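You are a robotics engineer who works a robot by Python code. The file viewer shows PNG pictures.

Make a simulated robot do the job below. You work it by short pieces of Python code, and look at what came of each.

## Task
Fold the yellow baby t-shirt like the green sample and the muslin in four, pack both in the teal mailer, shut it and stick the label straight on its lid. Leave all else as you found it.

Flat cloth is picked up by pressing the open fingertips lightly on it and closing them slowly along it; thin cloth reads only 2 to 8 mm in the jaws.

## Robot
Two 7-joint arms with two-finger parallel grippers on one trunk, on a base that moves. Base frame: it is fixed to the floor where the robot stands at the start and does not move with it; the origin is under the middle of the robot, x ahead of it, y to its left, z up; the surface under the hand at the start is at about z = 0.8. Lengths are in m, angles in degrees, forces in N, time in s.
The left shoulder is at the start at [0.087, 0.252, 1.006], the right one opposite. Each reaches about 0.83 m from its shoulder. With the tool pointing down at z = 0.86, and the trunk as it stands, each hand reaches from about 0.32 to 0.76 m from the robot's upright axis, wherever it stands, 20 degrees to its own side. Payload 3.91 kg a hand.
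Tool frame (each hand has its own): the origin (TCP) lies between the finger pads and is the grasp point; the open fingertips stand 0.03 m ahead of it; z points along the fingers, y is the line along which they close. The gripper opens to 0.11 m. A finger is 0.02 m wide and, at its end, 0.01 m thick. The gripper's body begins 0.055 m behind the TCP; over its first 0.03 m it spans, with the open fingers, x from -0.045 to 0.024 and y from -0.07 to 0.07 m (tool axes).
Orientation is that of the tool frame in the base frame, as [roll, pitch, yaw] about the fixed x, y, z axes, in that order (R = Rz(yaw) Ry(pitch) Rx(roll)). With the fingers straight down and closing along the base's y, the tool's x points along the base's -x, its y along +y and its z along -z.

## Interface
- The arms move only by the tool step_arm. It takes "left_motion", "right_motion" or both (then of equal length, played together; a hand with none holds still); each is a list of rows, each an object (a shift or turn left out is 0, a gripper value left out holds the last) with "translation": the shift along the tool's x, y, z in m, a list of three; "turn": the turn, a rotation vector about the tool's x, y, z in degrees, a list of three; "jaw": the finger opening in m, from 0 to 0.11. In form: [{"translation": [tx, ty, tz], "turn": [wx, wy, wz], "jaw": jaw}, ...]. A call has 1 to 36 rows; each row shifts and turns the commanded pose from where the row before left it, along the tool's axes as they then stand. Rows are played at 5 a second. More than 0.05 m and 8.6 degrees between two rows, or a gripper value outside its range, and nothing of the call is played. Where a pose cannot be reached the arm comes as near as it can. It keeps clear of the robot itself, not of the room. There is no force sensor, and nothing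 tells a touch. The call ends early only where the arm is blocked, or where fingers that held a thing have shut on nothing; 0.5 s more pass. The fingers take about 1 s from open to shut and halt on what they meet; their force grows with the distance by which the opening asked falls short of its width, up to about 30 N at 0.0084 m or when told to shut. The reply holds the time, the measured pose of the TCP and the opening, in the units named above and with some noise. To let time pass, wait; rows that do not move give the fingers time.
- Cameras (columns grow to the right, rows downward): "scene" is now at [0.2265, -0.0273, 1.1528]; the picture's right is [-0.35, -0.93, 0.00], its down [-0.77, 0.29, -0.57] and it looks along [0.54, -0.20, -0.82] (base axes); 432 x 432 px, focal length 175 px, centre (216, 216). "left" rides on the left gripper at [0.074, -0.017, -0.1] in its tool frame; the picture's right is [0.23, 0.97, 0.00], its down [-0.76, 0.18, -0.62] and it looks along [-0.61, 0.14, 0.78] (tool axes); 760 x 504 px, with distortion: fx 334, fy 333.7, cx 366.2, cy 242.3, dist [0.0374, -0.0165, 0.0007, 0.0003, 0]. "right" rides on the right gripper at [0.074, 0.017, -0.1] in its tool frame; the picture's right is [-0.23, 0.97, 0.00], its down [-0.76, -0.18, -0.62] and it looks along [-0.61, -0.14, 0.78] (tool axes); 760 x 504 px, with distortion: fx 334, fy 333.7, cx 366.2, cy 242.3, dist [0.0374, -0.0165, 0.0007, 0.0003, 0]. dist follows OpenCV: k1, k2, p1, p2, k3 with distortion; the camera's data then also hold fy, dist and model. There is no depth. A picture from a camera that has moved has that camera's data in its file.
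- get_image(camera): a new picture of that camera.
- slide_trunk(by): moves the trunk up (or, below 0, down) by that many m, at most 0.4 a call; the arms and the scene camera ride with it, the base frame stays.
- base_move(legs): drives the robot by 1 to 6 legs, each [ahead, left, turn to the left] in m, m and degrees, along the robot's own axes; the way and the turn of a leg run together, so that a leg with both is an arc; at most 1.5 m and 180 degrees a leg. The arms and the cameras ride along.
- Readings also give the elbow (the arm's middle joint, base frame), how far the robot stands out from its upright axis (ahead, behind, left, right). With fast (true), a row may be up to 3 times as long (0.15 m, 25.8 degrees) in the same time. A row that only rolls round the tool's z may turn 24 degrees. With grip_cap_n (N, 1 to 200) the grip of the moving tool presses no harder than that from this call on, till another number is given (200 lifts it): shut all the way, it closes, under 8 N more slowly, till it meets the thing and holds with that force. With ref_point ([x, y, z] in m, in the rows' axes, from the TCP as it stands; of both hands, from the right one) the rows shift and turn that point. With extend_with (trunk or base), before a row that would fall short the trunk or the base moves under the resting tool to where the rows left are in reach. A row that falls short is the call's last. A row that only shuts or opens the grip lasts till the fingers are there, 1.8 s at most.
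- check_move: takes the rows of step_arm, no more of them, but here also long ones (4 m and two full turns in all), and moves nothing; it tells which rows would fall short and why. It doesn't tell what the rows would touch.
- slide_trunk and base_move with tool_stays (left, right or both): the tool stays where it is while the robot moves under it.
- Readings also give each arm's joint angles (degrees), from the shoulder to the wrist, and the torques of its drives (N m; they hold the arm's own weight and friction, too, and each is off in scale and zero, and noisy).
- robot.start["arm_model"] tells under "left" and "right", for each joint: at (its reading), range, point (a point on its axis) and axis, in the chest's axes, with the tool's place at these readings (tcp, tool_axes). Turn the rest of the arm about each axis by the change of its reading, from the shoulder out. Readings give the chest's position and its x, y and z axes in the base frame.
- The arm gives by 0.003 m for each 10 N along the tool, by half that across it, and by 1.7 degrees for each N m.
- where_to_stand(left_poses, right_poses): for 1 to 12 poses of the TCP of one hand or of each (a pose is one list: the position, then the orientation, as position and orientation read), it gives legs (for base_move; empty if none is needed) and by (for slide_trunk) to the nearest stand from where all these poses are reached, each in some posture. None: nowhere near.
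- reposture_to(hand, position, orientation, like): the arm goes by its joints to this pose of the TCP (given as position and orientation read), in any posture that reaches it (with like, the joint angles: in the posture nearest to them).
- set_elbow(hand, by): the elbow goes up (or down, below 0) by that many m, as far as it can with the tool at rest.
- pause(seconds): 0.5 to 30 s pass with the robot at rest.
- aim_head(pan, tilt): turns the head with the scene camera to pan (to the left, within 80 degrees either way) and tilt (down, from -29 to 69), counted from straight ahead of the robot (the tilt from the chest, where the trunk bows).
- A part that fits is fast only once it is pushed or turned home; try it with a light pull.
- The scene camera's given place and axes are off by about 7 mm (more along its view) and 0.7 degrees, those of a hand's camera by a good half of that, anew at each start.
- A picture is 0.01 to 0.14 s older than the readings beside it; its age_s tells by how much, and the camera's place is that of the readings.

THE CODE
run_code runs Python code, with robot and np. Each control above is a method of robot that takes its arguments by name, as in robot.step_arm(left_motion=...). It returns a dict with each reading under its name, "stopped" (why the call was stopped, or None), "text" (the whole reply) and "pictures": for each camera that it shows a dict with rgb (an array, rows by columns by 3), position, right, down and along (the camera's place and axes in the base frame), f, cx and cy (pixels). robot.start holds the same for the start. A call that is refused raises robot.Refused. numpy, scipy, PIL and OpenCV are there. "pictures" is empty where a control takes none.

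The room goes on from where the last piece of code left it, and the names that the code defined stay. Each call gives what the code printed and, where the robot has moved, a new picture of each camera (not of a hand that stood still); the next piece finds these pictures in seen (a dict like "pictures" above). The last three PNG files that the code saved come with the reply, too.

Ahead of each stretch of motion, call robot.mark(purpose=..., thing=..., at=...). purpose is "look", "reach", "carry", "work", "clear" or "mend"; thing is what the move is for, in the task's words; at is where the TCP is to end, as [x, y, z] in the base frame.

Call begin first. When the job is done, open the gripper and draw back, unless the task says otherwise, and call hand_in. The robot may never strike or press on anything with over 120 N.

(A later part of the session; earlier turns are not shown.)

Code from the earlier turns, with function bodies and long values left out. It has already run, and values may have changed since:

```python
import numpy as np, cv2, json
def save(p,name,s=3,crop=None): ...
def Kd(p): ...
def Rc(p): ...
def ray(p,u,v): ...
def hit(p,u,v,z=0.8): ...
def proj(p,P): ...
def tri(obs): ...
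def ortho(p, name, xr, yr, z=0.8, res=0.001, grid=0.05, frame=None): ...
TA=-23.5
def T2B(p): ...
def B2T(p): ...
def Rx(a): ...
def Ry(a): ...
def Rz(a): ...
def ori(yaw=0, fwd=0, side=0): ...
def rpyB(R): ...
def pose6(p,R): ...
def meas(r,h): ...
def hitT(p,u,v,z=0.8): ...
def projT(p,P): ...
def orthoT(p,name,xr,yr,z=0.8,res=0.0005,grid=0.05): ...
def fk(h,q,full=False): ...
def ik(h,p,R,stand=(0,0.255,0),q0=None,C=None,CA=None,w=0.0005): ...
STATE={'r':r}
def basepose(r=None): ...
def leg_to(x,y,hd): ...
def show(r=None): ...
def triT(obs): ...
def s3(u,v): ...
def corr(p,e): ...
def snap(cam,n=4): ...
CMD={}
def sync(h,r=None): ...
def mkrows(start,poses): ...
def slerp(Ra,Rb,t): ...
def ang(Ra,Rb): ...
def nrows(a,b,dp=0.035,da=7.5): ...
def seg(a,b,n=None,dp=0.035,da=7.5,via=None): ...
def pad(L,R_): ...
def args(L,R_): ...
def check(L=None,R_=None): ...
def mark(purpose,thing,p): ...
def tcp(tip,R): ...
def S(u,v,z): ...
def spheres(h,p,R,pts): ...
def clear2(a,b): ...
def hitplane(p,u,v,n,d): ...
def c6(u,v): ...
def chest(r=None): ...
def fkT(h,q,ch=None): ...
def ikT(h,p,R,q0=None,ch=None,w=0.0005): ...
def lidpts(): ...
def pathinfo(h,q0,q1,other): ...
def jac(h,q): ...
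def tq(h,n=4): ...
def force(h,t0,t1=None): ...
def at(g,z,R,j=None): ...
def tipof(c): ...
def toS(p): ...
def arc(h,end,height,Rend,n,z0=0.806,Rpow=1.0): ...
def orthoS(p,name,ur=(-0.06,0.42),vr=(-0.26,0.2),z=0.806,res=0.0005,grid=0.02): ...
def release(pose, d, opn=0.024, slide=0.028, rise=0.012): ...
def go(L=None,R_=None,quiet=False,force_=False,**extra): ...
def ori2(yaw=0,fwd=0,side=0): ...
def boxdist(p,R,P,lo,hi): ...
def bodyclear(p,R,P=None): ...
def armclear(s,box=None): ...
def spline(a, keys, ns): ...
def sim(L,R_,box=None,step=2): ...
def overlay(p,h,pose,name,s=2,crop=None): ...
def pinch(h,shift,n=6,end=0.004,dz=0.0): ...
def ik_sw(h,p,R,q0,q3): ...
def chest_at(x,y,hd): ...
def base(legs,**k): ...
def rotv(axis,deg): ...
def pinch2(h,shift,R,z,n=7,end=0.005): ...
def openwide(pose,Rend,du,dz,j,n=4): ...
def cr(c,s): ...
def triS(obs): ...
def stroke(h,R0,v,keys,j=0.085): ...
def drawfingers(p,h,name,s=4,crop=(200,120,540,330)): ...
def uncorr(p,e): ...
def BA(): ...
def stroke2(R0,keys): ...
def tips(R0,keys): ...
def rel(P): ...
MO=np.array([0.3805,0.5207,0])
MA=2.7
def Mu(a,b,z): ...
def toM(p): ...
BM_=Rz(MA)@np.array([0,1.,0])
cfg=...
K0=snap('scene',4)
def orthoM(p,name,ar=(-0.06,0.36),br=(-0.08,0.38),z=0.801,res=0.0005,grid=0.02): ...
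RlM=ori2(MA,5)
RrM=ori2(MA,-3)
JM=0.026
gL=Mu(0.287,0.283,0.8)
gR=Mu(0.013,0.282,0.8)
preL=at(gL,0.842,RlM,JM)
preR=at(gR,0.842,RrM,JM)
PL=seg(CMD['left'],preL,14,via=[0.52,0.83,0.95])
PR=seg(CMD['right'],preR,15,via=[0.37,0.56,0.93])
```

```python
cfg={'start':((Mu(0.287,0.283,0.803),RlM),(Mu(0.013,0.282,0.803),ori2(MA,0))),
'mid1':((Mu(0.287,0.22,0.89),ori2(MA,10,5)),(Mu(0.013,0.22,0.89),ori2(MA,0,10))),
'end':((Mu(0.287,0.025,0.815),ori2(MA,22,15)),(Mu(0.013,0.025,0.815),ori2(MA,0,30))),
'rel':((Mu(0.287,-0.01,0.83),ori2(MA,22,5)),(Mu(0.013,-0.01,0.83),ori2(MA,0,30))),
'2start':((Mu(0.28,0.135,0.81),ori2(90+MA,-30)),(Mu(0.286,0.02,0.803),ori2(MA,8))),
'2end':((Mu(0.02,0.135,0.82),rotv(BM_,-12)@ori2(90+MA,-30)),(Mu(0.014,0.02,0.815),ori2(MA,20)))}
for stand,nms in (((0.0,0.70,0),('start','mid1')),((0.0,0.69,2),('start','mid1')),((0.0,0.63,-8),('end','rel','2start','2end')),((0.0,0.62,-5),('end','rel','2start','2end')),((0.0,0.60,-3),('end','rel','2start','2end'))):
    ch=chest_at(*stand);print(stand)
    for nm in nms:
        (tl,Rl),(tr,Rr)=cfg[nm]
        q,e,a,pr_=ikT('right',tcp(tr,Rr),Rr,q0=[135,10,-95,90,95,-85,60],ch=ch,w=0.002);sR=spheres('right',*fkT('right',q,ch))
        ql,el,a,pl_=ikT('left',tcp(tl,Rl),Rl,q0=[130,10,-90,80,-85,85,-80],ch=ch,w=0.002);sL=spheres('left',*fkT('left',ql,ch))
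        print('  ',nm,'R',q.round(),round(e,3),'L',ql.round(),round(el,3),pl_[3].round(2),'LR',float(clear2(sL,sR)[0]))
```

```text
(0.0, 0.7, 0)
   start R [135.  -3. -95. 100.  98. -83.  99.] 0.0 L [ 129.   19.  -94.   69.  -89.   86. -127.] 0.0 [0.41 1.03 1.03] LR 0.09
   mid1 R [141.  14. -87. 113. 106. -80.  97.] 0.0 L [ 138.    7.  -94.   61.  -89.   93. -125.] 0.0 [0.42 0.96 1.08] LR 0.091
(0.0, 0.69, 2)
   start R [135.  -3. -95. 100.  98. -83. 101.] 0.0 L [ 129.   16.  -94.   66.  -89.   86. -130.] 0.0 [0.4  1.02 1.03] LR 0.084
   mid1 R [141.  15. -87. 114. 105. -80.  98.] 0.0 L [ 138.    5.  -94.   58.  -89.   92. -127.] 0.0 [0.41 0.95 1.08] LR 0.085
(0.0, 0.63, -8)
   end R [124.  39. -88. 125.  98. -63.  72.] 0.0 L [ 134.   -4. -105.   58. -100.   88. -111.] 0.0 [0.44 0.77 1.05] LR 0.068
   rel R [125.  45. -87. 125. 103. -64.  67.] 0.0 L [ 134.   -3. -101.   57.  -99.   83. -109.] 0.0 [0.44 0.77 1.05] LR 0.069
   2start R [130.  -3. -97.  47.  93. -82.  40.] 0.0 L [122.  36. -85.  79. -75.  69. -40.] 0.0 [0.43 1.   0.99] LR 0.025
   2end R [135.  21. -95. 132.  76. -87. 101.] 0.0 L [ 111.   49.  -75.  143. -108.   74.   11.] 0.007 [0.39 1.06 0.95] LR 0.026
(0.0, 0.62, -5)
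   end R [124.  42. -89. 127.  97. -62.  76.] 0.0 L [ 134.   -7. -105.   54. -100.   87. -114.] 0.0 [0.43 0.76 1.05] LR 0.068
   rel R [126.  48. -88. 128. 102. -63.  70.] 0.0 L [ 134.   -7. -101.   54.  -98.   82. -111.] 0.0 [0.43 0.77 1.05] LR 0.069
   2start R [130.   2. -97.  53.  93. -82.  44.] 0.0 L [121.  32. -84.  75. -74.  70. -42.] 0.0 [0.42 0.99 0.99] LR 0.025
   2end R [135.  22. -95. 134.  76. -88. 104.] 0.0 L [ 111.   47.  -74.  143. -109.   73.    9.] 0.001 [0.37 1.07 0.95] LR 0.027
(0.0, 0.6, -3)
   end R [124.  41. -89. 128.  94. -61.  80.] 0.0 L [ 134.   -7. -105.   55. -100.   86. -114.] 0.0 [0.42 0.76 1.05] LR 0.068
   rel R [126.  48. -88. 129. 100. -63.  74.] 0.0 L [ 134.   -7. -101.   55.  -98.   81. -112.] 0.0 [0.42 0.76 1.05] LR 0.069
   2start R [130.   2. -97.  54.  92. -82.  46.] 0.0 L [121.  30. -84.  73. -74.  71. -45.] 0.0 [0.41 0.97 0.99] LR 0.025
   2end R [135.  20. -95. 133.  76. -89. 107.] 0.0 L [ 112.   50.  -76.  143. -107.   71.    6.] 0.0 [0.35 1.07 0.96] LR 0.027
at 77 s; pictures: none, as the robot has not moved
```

```python
mark('reach','muslin',preR[0])
r=base([[0.0,0.0,7.0]])
RrM=ori2(MA,0);preR=at(gR,0.842,RrM,JM)
PL=seg(CMD['left'],preL,14,via=[0.52,0.83,0.95]);PR=seg(CMD['right'],preR,15,via=[0.36,0.60,0.93])
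sim(PL,PR,step=3)
r=go(PL,PR)
T0={h:np.array(STATE['r'][h+'_joint torques']) for h in ('left','right')}
ML=snap('left',2);MR=snap('right',2)
overlay(ML,'left',at(gL,0.803,RlM,JM),'o1.png',crop=(150,30,600,330))
overlay(MR,'right',at(gR,0.803,RrM,JM),'o2.png',crop=(150,30,600,330))
```

```text
t 77.8 stopped None base [-0.005  0.684 -0.7  ] chest [0.3352, 0.6015, 1.018]
left [0.3275 0.7072 0.9229] z [-0.09 -0.51 -0.85] y [-0.98 -0.12  0.18] jaw 0.036 q [129.0, 36.5, -76.6, 135.3, -77.2, 67.2, 20.4] tq [14.31, -0.95, 7.74, -2.43, 0.14, -0.35, 0.15] elb [0.37 1.11 1.03]
right [0.3297 0.5969 0.9235] z [-0.17 -0.02 -0.98] y [-0.98 -0.11  0.18] jaw 0.0358 q [141.5, 29.3, -85.7, 126.1, 118.7, -91.4, 0.4] tq [13.77, 0.79, 7.08, -1.96, 0.1, 0.05, -0.01] elb [0.37 0.29 1.09]
0  | l [128  38 -75 130 -73  72   6] e0.000 body 0.723 arm 0.676(13) | r [142  29 -87 126 118 -90   6] e0.000 body 0.578 arm 0.291(21) | LR 0.034 (13, 15)
3  | l [127  38 -75 114 -69  86 -30] e0.000 body 0.723 arm 0.686(13) | r [145  28 -89 124 117 -87  23] e0.000 body 0.571 arm 0.299(21) | LR 0.059 (13, 15)
6  | l [128  34 -77  99 -73  95 -62] e0.000 body 0.722 arm 0.699(13) | r [147  22 -93 120 115 -83  42] e0.000 body 0.586 arm 0.319(21) | LR 0.076 (13, 15)
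9  | l [129  29 -80  85 -81  99 -92] e0.000 body 0.722 arm 0.715(13) | r [148  14 -96 114 114 -79  62] e0.000 body 0.625 arm 0.357(21) | LR 0.088 (13, 15)
12  | l [ 129   23  -85   72  -90   95 -121] e0.000 body 0.722 arm 0.733(13) | r [149   2 -99 104 113 -76  82] e0.000 body 0.688 arm 0.416(21) | LR 0.101 (13, 12)
14  | l [ 129   21  -86   68  -93   93 -129] e0.000 body 0.722 arm 0.738(13) | r [ 149   -8 -102   94  113  -75   93] e0.000 body 0.730 arm 0.467(21) | LR 0.081 (23, 13)
left err mm [-0.2 -0.1  0.4] deg 0.1 jaw 0.0262
right err mm [-0.5  0.1 -0.3] deg 0.4 jaw 0.0259
t 81.2 stopped None base [-0.005  0.684 -0.7  ] chest [0.3352, 0.6017, 1.0182]
left [0.6511 0.8166 0.8723] z [ 0.09  0.   -1.  ] y [-0.05  1.   -0.  ] jaw 0.0262 q [128.0, 20.9, -84.3, 68.4, -94.1, 93.8, -129.3] tq [22.14, 0.22, 7.99, -0.22, -0.04, -0.03, 0.2] elb [0.41 1.02 1.02]
right [0.3797 0.8031 0.8717] z [-0. -0. -1.] y [-0.04  1.   -0.  ] jaw 0.0259 q [148.7, -7.7, -101.3, 94.3, 112.9, -75.2, 93.4] tq [15.03, 5.07, 7.64, -2.52, -0.13, 0.07, -0.06] elb [0.38 0.5  1.13]
at 81 s; pictures: scene, right, left, o1.png, o2.png
```

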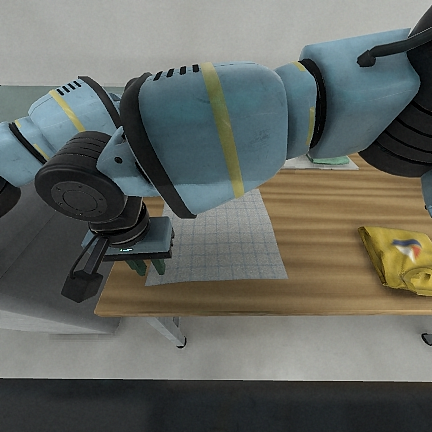

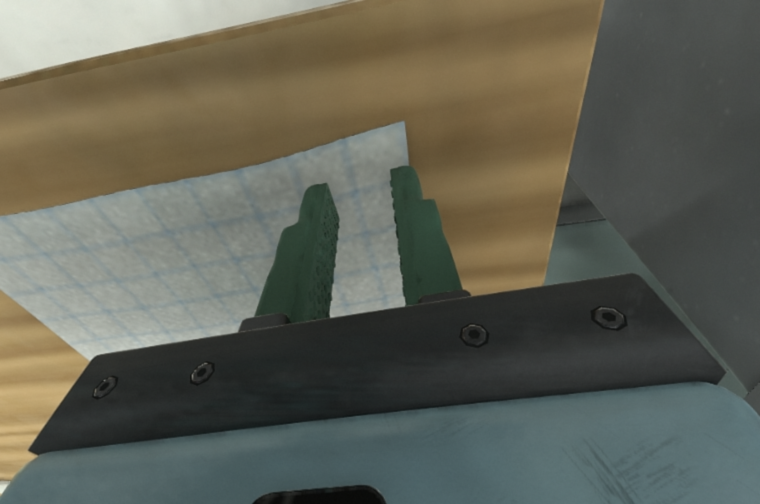

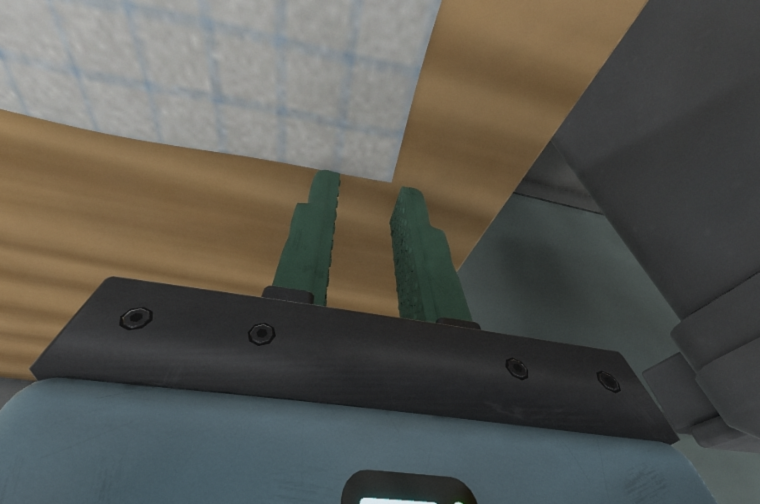

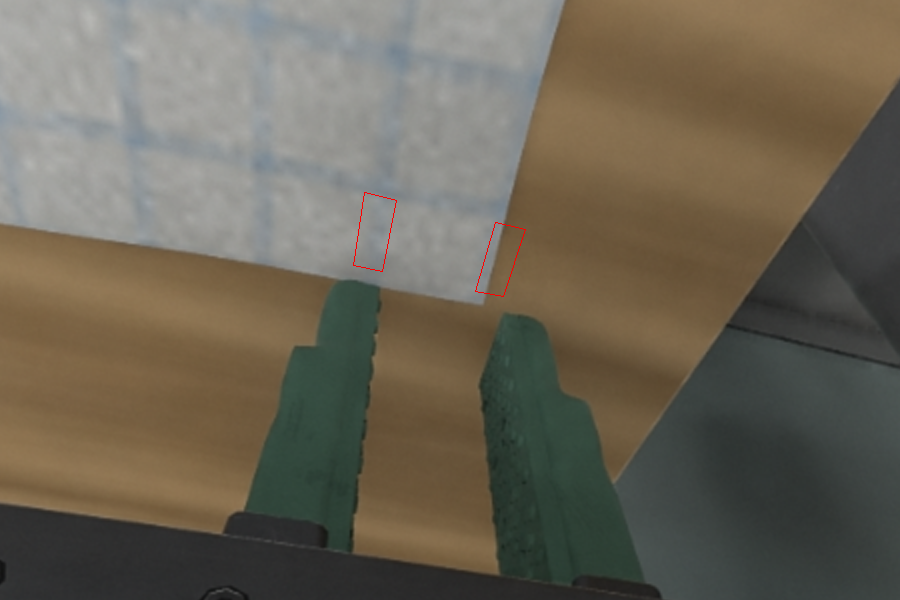

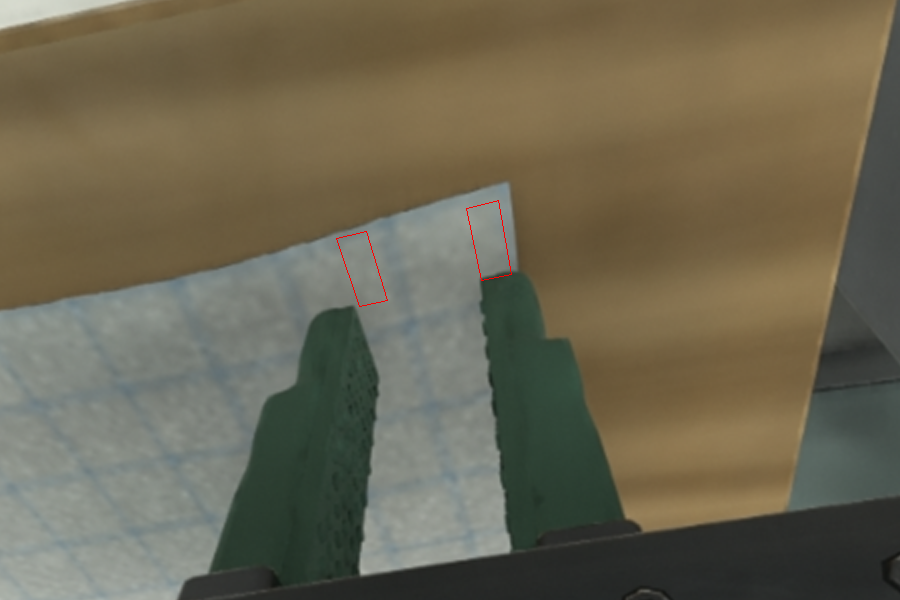

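```python
gL=Mu(0.287,0.281,0.8);gR=Mu(0.014,0.288,0.8)
mark('reach','muslin',at(gR,0.80,RrM)[0])
r=go(seg(CMD['left'],at(gL,0.812,RlM),2)+[at(gL,0.805,RlM),at(gL,0.8015,RlM)],seg(CMD['right'],at(gR,0.811,RrM),2)+[at(gR,0.804,RrM),at(gR,0.8005,RrM)],quiet=True)
F={h:force(h,T0[h]) for h in T0};E={h:(meas(r,h)[0]-CMD[h][0])[2] for h in T0};print(F,E)
if all(0.0010<e<0.007 for e in E.values()):
    mark('work','muslin',CMD['right'][0]-BM_*0.012)
    r=go(pinch('left',-BM_,n=6,end=0.002,dz=E['left']-0.003),pinch('right',-BM_,n=6,end=0.002,dz=E['right']-0.003))
    for h in CMD: print(toM(tipof(meas(r,h))))
```

```text
left err mm [-0.  -0.4  4.7] deg 0.4 jaw 0.0259
right err mm [-0.2  0.2  4.3] deg 0.2 jaw 0.0257
{'left': np.float64(9.1), 'right': np.float64(9.2)} {'left': np.float64(0.004714159057247591), 'right': np.float64(0.0042999999999999705)}
left err mm [-0.5  0.6  3.1] deg 0.2 jaw 0.0
right err mm [-0.6  1.5  3.1] deg 0.2 jaw 0.0086
t 89.2 stopped None base [-0.005  0.684 -0.7  ] chest [0.3349, 0.602, 1.0175]
left [0.6514 0.8034 0.8362] z [ 0.09  0.   -1.  ] y [-0.05  1.   -0.  ] jaw 0.0 q [125.0, 19.4, -85.7, 68.0, -95.9, 90.5, -128.3] tq [19.2, -1.1, 6.78, -0.23, 0.23, -0.21, 0.17] elb [0.41 1.02 1.01]
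right [0.3808 0.7986 0.8349] z [-0.  0. -1.] y [-0.05  1.    0.  ] jaw 0.0086 q [134.2, -5.7, -94.5, 95.9, 98.4, -83.6, 97.4] tq [13.13, 1.91, 5.47, -0.58, 0.14, -0.41, -0.02] elb [0.41 0.49 1.05]
[0.28661645 0.26953845 0.80632351]
[0.01333296 0.27762581 0.80490023]
at 89 s; pictures: scene, right, left
```

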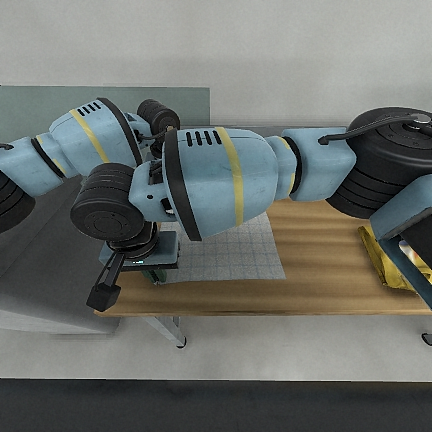

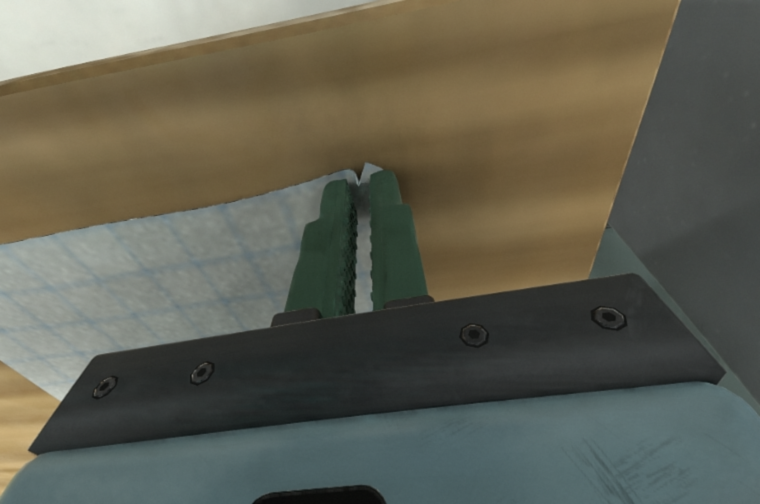

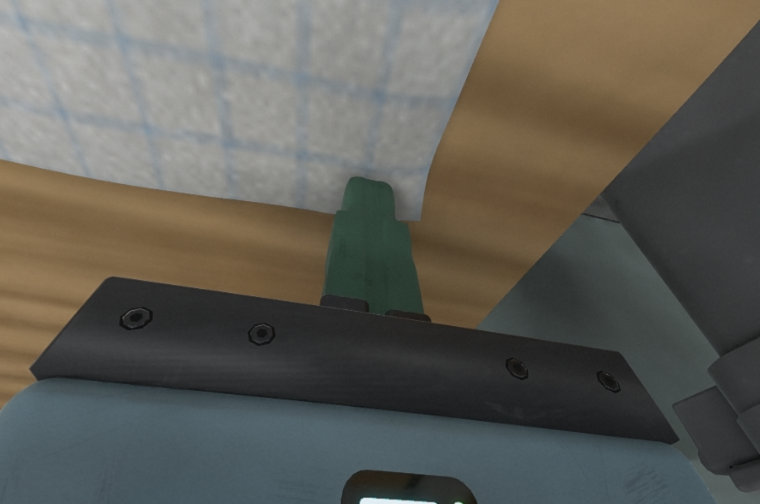

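```python
ML=snap('left',3);MR=snap('right',3)
save(ML,'a1.png',4,(260,100,500,280));save(MR,'a2.png',5,(280,120,460,280))
for uv in ((421,221),(428,175),(450,115),(495,5),(330,214),(150,190)): print(toM(hitT(ML,*uv,0.805)).round(4))
```

```text
[0.2945 0.2979 0.805 ]
[0.2697 0.2923 0.805 ]
[0.2439 0.2912 0.805 ]
[0.2105 0.2911 0.805 ]
[0.3004 0.2553 0.805 ]
[0.3058 0.1763 0.805 ]
at 89 s; pictures: a1.png, a2.png
```

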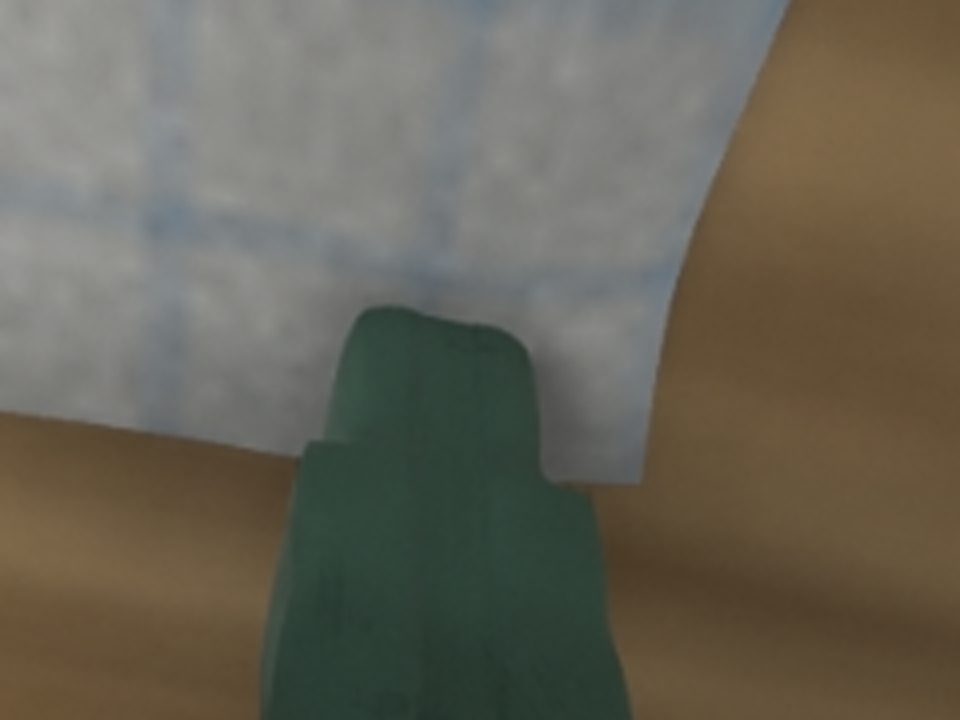

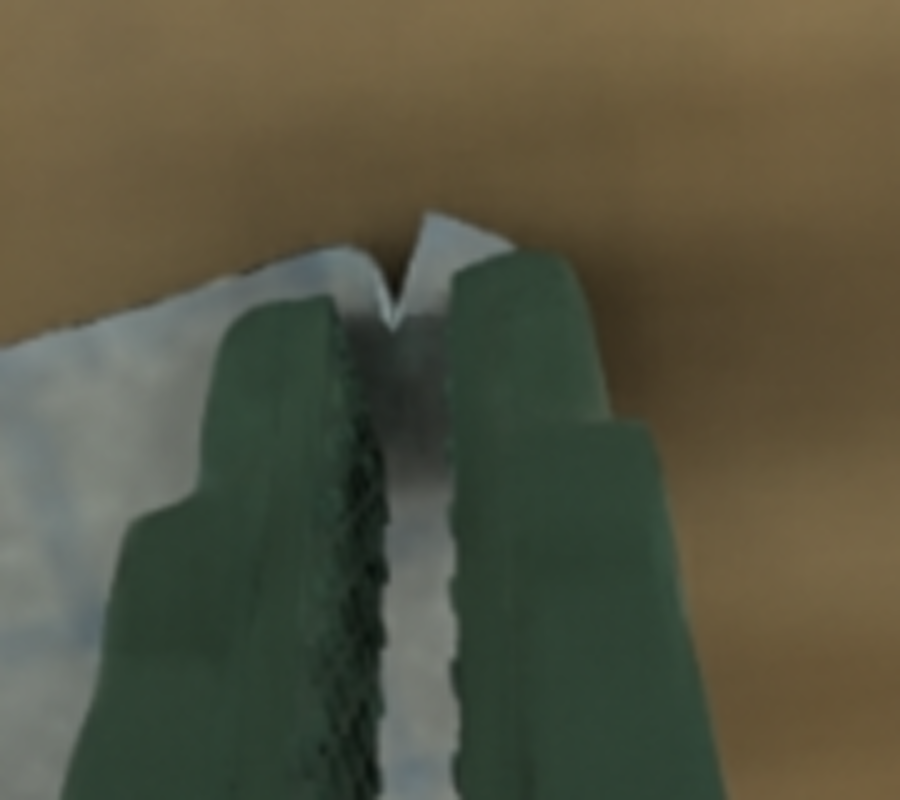

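```python
RlM0=ori2(MA,0);J2=0.038
gL=Mu(0.282,0.267,0.8)
mark('mend','muslin',at(gL,0.801,RlM0)[0])
r=go([at(Mu(0.286,0.269,0),0.813,ori2(MA,3),0.004),at(gL,0.815,RlM0,0.022),at(gL,0.811,RlM0,J2),at(gL,0.805,RlM0),at(gL,0.8005,RlM0)],None,quiet=True)
e=(meas(r,'left')[0]-CMD['left'][0])[2];print(e);pa=snap('left',1)
r=go(pinch('left',-BM_,n=9,end=0.003,dz=min(0,e-0.0045)),None)
print(toM(tipof(meas(r,'left'))))
save(pa,'a1.png',4,(260,100,500,280));save(snap('left',2),'a2.png',4,(260,100,500,280))
```

```text
left err mm [0.1 0.1 5.1] deg 0.4 jaw 0.0379
0.005099999999999993
left err mm [-0.4  0.8  5. ] deg 0.4 jaw 0.0022
t 97.4 stopped None base [-0.005  0.684 -0.7  ] chest [0.3346, 0.6021, 1.0175]
left [0.65   0.784  0.8355] z [ 0.   -0.01 -1.  ] y [-0.05  1.   -0.01] jaw 0.0022 q [124.9, 14.5, -85.1, 60.4, -92.7, 93.6, -130.8] tq [17.68, -1.12, 5.56, -0.29, 0.26, -0.12, 0.17] elb [0.42 0.99 1.01]
right [0.3808 0.7982 0.8347] z [-0.    0.01 -1.  ] y [-0.05  1.    0.01] jaw 0.0086 q [134.1, -5.5, -94.5, 96.1, 98.3, -83.5, 97.4] tq [13.32, 2.03, 5.63, -0.86, -0.09, -0.27, -0.01] elb [0.41 0.49 1.05]
[0.28169643 0.25016333 0.80550059]
at 97 s; pictures: scene, left, a1.png, a2.png
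```

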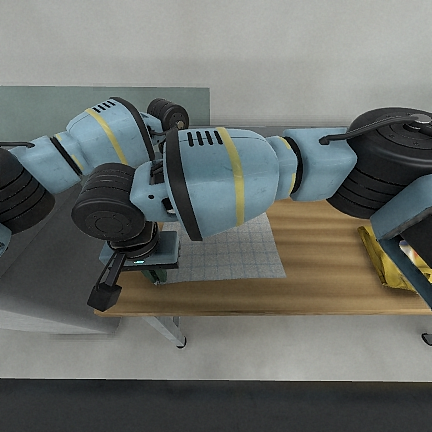

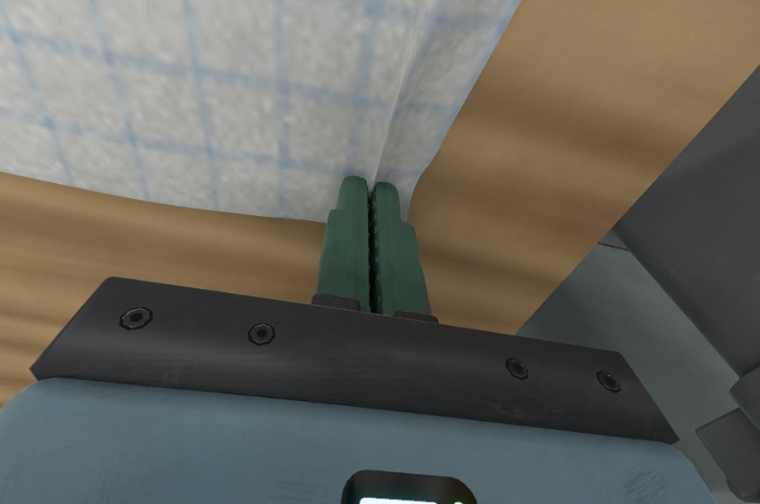

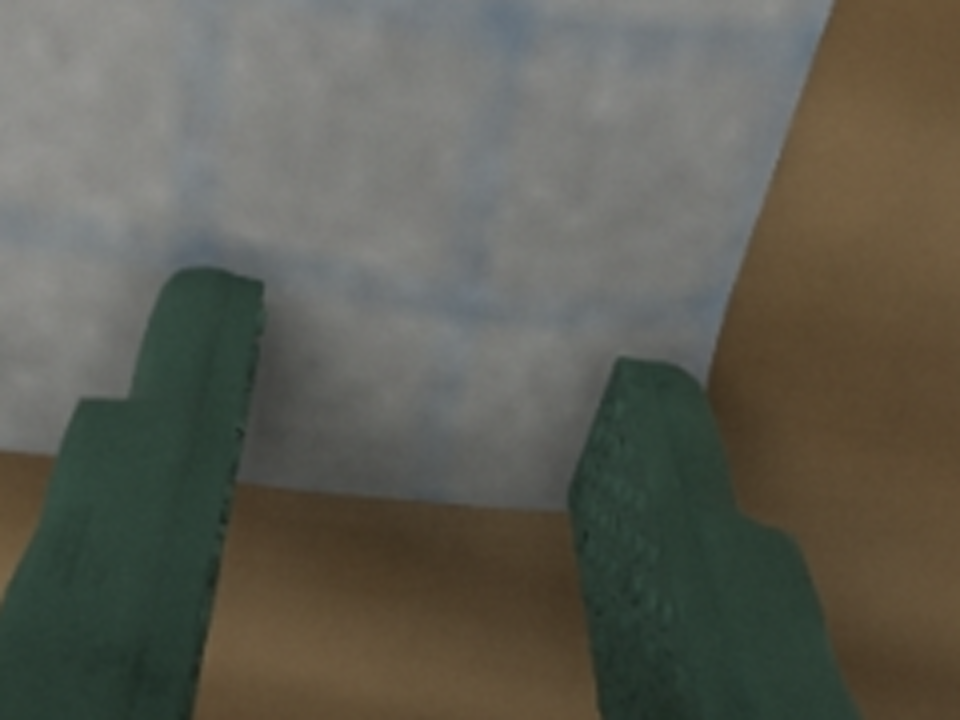

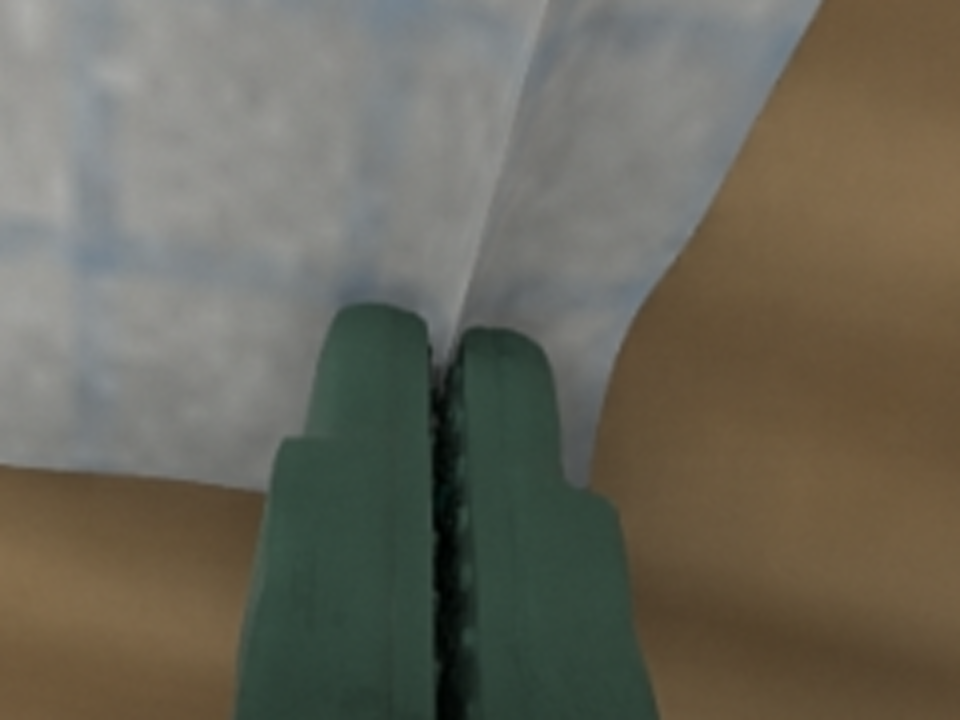

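```python
def tipsM(keys):
    return [(tcp(Mu(a,b,z),R),R,None) for a,b,z,R in keys]
SL=tipsM([(0.283,0.248,0.813,ori2(MA,1,1)),(0.284,0.243,0.826,ori2(MA,3,2)),(0.285,0.235,0.841,ori2(MA,5,3)),(0.285,0.222,0.854,ori2(MA,7,4)),(0.285,0.205,0.864,ori2(MA,9,5))])
SR=tipsM([(0.013,0.274,0.813,ori2(MA,0,1)),(0.012,0.268,0.828,ori2(MA,0,3)),(0.012,0.256,0.845,ori2(MA,0,6)),(0.012,0.238,0.861,ori2(MA,0,9)),(0.012,0.215,0.873,ori2(MA,0,12))])
mark('work','muslin',Mu(0.012,0.04,0.845))
r=go(SL,SR)
```

```text
left err mm [-0.7 -0.6  0.5] deg 0.3 jaw 0.0022
right err mm [-0.2  0.1  0.7] deg 0.2 jaw 0.0014
t 99.2 stopped None base [-0.005  0.684 -0.7  ] chest [0.3355, 0.6014, 1.0171]
left [0.6503 0.7355 0.894 ] z [ 0.16  0.09 -0.98] y [-0.05  1.    0.09] jaw 0.0022 q [131.6, 7.9, -86.5, 61.2, -97.1, 95.7, -124.4] tq [21.86, 0.53, 7.55, -1.15, -0.09, 0.04, 0.16] elb [0.42 0.95 1.04]
right [0.3825 0.7299 0.903 ] z [-0.01  0.21 -0.98] y [-0.04  0.98  0.21] jaw 0.0014 q [136.8, 13.0, -86.1, 112.3, 101.4, -79.8, 96.7] tq [14.77, 1.23, 7.99, -1.72, -0.04, 0.19, -0.01] elb [0.4  0.38 1.07]
at 99 s; pictures: scene, right, left
```

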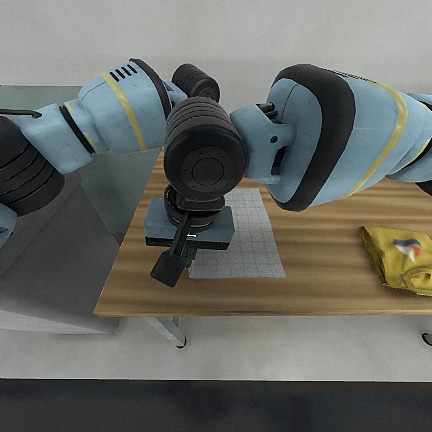

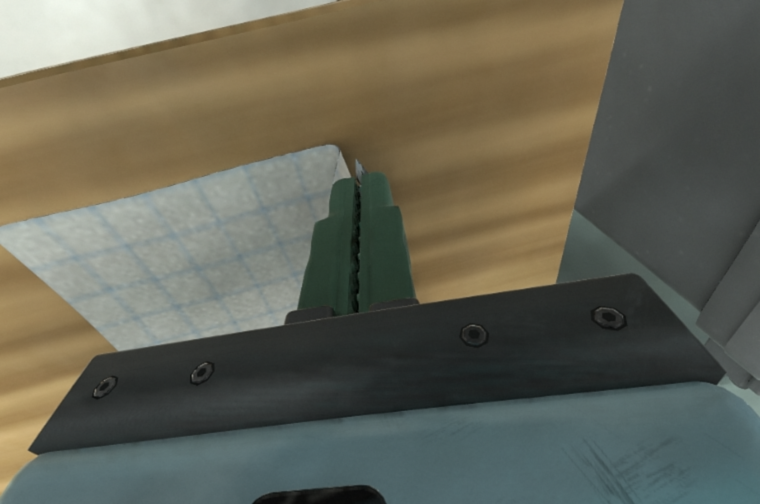

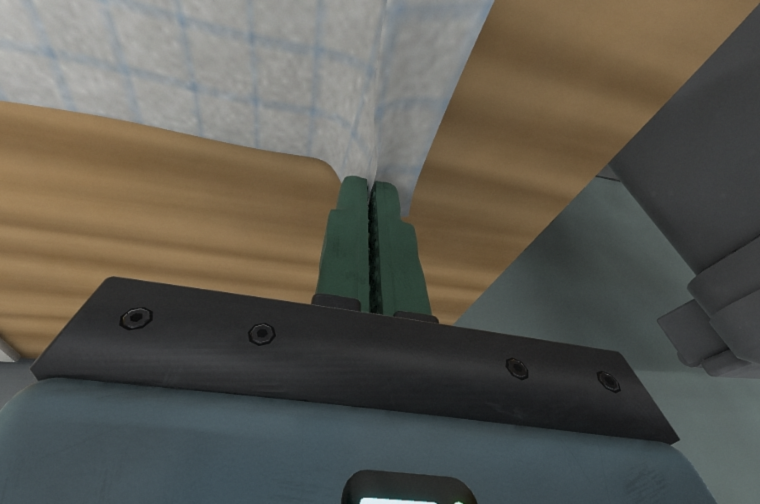

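```python
r=base([leg_to(-0.005,0.642,-6.5)])
for h in CMD: print(toM(tipof(CMD[h])))
orthoM(snap('right',2),'o1.png',(-0.04,0.2),(-0.04,0.24),z=0.803,res=0.0004);orthoM(snap('left',2),'o2.png',(0.14,0.36),(-0.04,0.24),z=0.803,res=0.0004)
```

```text
t 100.6 stopped None base [-3.0e-03  6.4e-01 -6.6e+00] chest [0.3151, 0.5567, 1.0172]
left [0.6518 0.6284 0.8936] z [ 0.16  0.08 -0.98] y [0.05 0.99 0.09] jaw 0.0022 q [131.6, 7.9, -86.5, 61.2, -97.1, 95.7, -124.4] tq [21.92, -0.39, 7.77, -1.09, -0.09, 0.07, 0.14] elb [0.44 0.86 1.04]
right [0.3844 0.6491 0.9023] z [ 0.01  0.21 -0.98] y [0.05 0.98 0.21] jaw 0.0014 q [136.8, 13.0, -86.1, 112.4, 101.4, -79.8, 96.7] tq [15.67, 1.49, 8.16, -1.62, 0.0, 0.23, 0.0] elb [0.37 0.3  1.07]
[0.28104674 0.0968722  0.86409031]
[0.01057414 0.13426602 0.87294478]
at 101 s; pictures: scene, right, left, o1.png, o2.png
```

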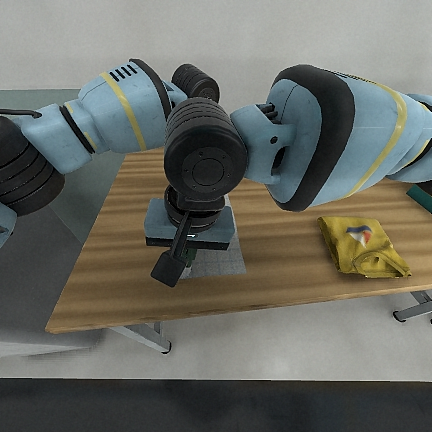

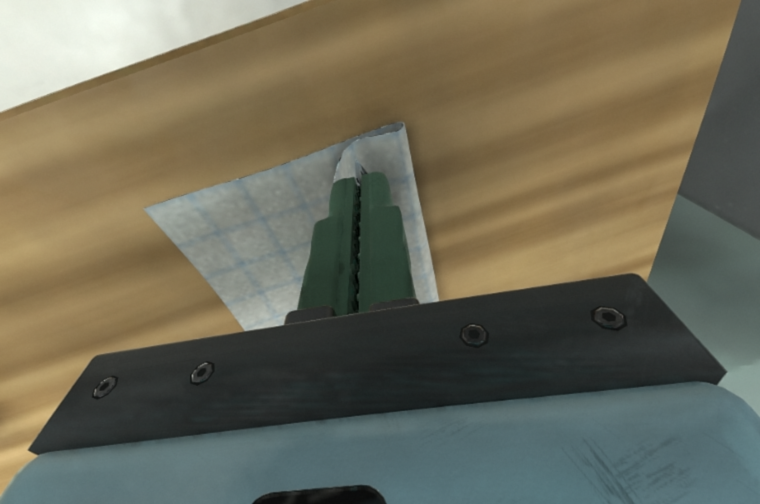

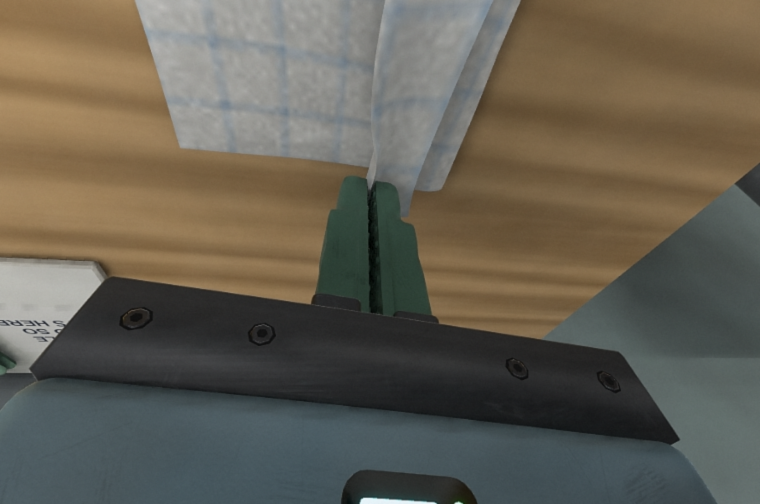

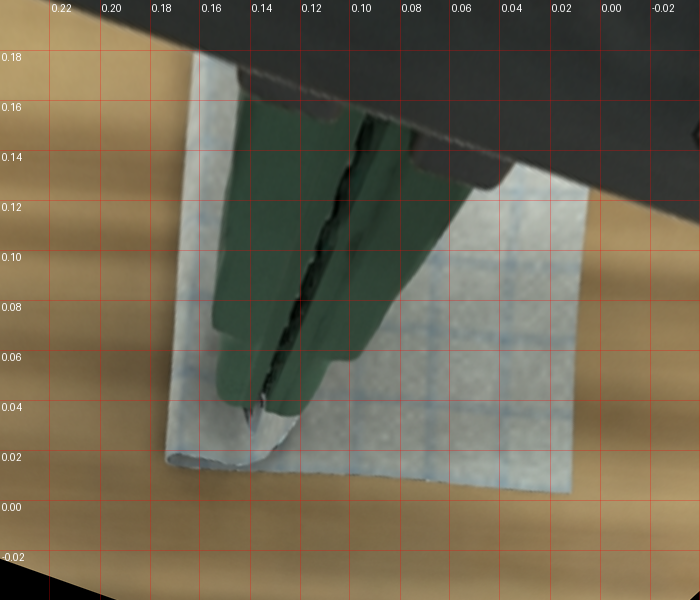

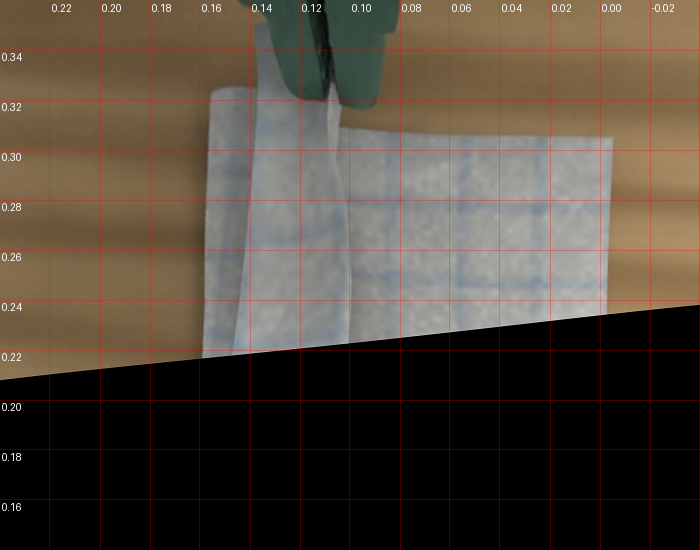

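```python
SL=tipsM([(0.284,0.082,0.853,ori2(MA-3,12,4)),(0.287,0.068,0.841,ori2(MA-3,14,3)),(0.289,0.058,0.829,ori2(MA-3,15,2)),(0.290,0.052,0.819,ori2(MA-3,15,1)),(0.290,0.049,0.8125,ori2(MA-3,15,0))])
SR=tipsM([(0.012,0.108,0.866,ori2(MA-3,0,11)),(0.014,0.083,0.853,ori2(MA-3,0,9)),(0.016,0.064,0.836,ori2(MA-3,0,6)),(0.017,0.053,0.820,ori2(MA-3,0,3)),(0.017,0.049,0.810,ori2(MA-3,0,0))])
def wipe(pose,d,opn=0.02,dist=0.045,n=4,lean=4):
    t=tipof(pose);R0=pose[1];ax=np.cross([0,0,1.],d);R=rotv(ax,-lean)@R0;y=R[:,1]*np.sign(R[:,1]@d);out=[]
    out.append((tcp(t+y*opn/4,slerp(R0,R,.5)),slerp(R0,R,.5),opn/2));out.append((tcp(t+y*opn/2,R),R,opn))
    for i in range(1,n+1): out.append((tcp(t+y*opn/2+np.array(d)*dist*i/n,R),R,None))
    return out
WL=wipe(SL[-1],-BM_);WR=wipe(SR[-1],-BM_,dist=0.035)
print(WL[-1][1][:,1],WL[-1][1][:,2])
sim(SL+WL,SR+WR,step=5);check(SL+WL,SR+WR)
r=go(SL,SR)
save(snap('left',2),'a1.png',2,(180,0,620,330));save(snap('right',2),'a2.png',2,(180,30,620,330))
```

```text
[ 0.00535056  0.99755638 -0.06966087] [ 0.26198796 -0.06862699 -0.96262799]
0  | l [ 131    7  -87   62  -99   93 -120] e0.000 body 0.515 arm 0.527(15) | r [136  17 -87 115 101 -81  92] e0.000 body 0.539 arm 0.282(21) | LR 0.086 (18, 11)
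5  | l [ 126    5  -87   61 -103   84 -117] e0.000 body 0.492 arm 0.511(15) | r [135  19 -95 116  97 -86  90] e0.000 body 0.502 arm 0.274(21) | LR 0.081 (13, 7)
10  | l [ 126   -4  -87   50 -103   82 -119] e0.000 body 0.446 arm 0.467(13) | r [136  25 -96 119  97 -88  87] e0.000 body 0.467 arm 0.263(21) | LR 0.075 (17, 15)
CHECK: every row is in reach
left err mm [ 0.3 -0.1 -0.1] deg 0.3 jaw 0.0022
right err mm [0.4 0.1 1.2] deg 0.3 jaw 0.0014
t 102.0 stopped None base [-3.0e-03  6.4e-01 -6.6e+00] chest [0.3149, 0.5571, 1.019]
left [0.6604 0.5832 0.8414] z [ 0.26  0.   -0.97] y [0. 1. 0.] jaw 0.0022 q [126.4, 4.1, -88.5, 60.0, -103.3, 85.1, -117.3] tq [22.55, -0.37, 7.74, -0.52, -0.13, -0.04, 0.17] elb [0.44 0.84 1.01]
right [0.3956 0.5706 0.8412] z [ 0.    0.01 -1.  ] y [0.01 1.   0.01] jaw 0.0014 q [134.0, 19.9, -94.4, 116.4, 96.7, -84.8, 89.8] tq [14.8, 1.29, 6.64, -0.48, 0.04, -0.25, 0.03] elb [0.36 0.26 1.05]
at 102 s; pictures: scene, right, left, a1.png, a2.png
```

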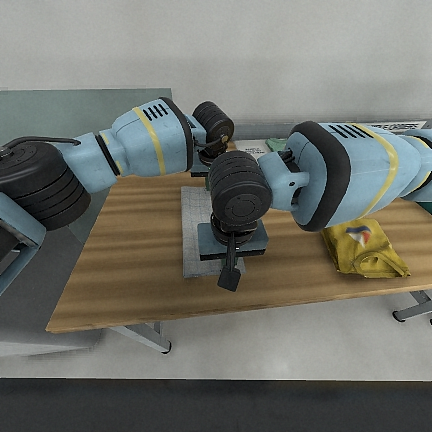

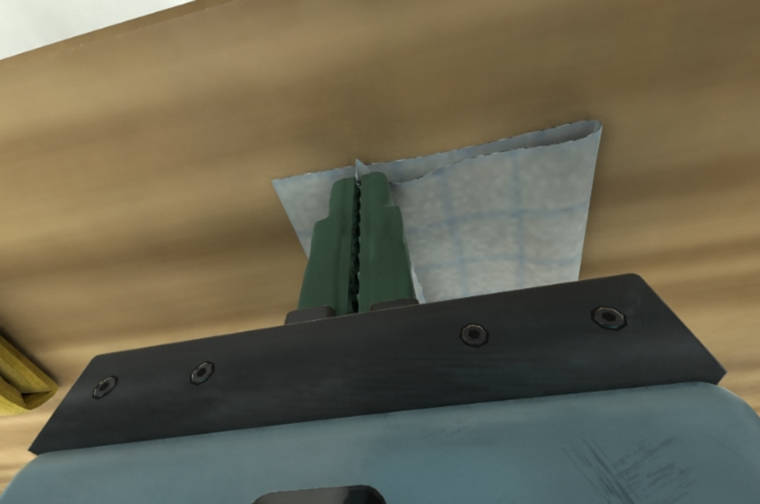

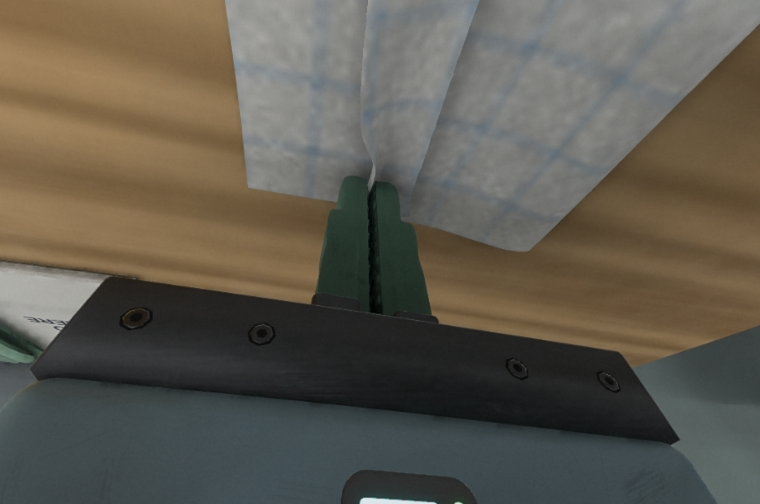

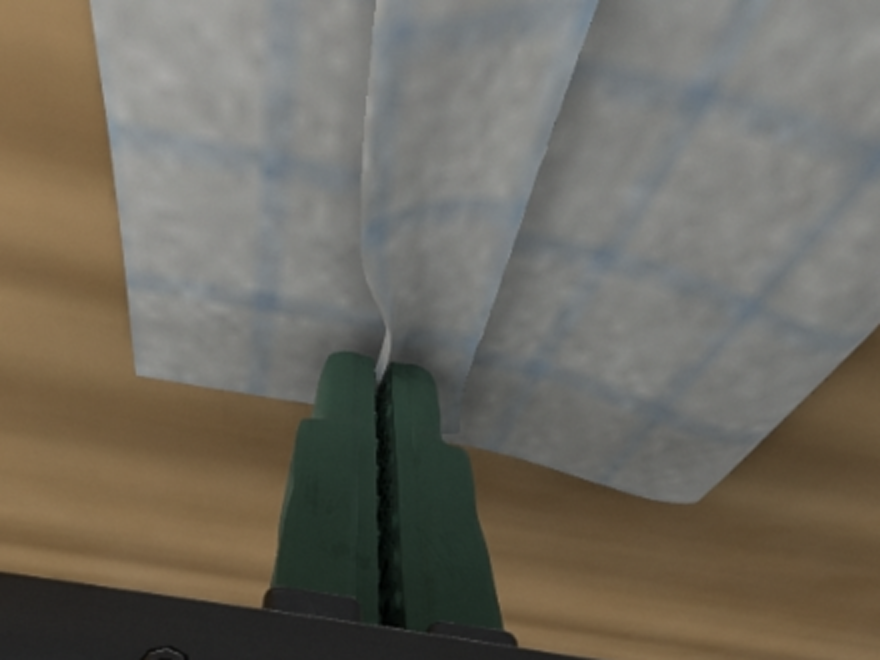

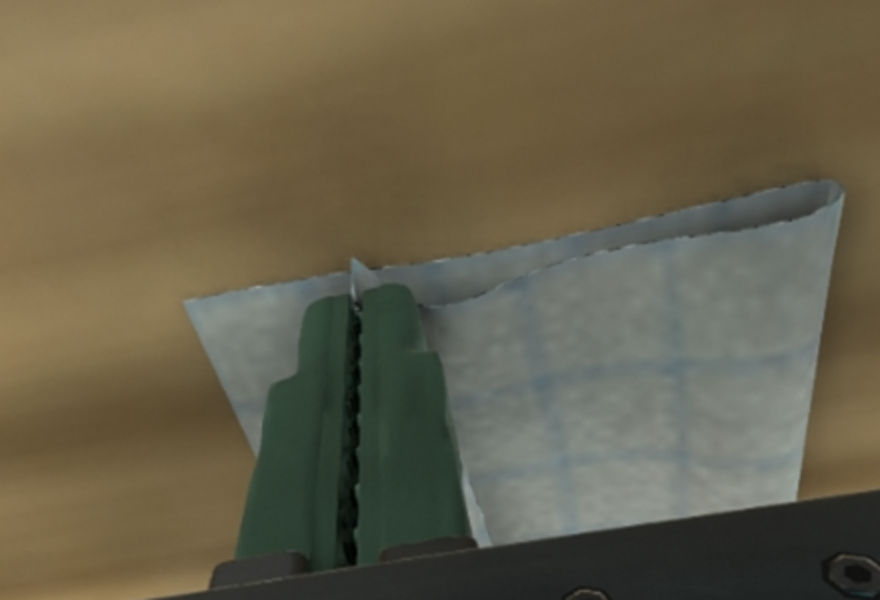

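```python
mark('work','muslin',WR[-1][0])
r=go(WL,WR)
save(snap('left',2),'a1.png',2,(180,0,620,330));save(snap('right',2),'a2.png',2,(180,30,620,330))
```

```text
left err mm [-0.3  0.3  0. ] deg 0.3 jaw 0.0202
right err mm [ 0.6 -0.3 -0.1] deg 0.0 jaw 0.0204
t 103.6 stopped None base [-3.0e-03  6.4e-01 -6.6e+00] chest [0.3151, 0.557, 1.0189]
left [0.6617 0.5308 0.8421] z [ 0.26 -0.07 -0.96] y [ 0.    1.   -0.07] jaw 0.0202 q [125.8, -4.0, -86.9, 49.7, -102.7, 81.6, -118.9] tq [22.65, -0.16, 6.71, -0.11, -0.14, -0.15, 0.19] elb [0.43 0.79 1.01]
right [0.3973 0.5273 0.8405] z [ 0.   -0.07 -1.  ] y [ 0.01  1.   -0.07] jaw 0.0204 q [135.0, 25.0, -95.7, 119.1, 96.5, -88.3, 87.2] tq [15.11, 0.12, 7.62, -1.24, -0.02, -0.15, -0.02] elb [0.35 0.24 1.06]
at 104 s; pictures: scene, right, left, a1.png, a2.png
```

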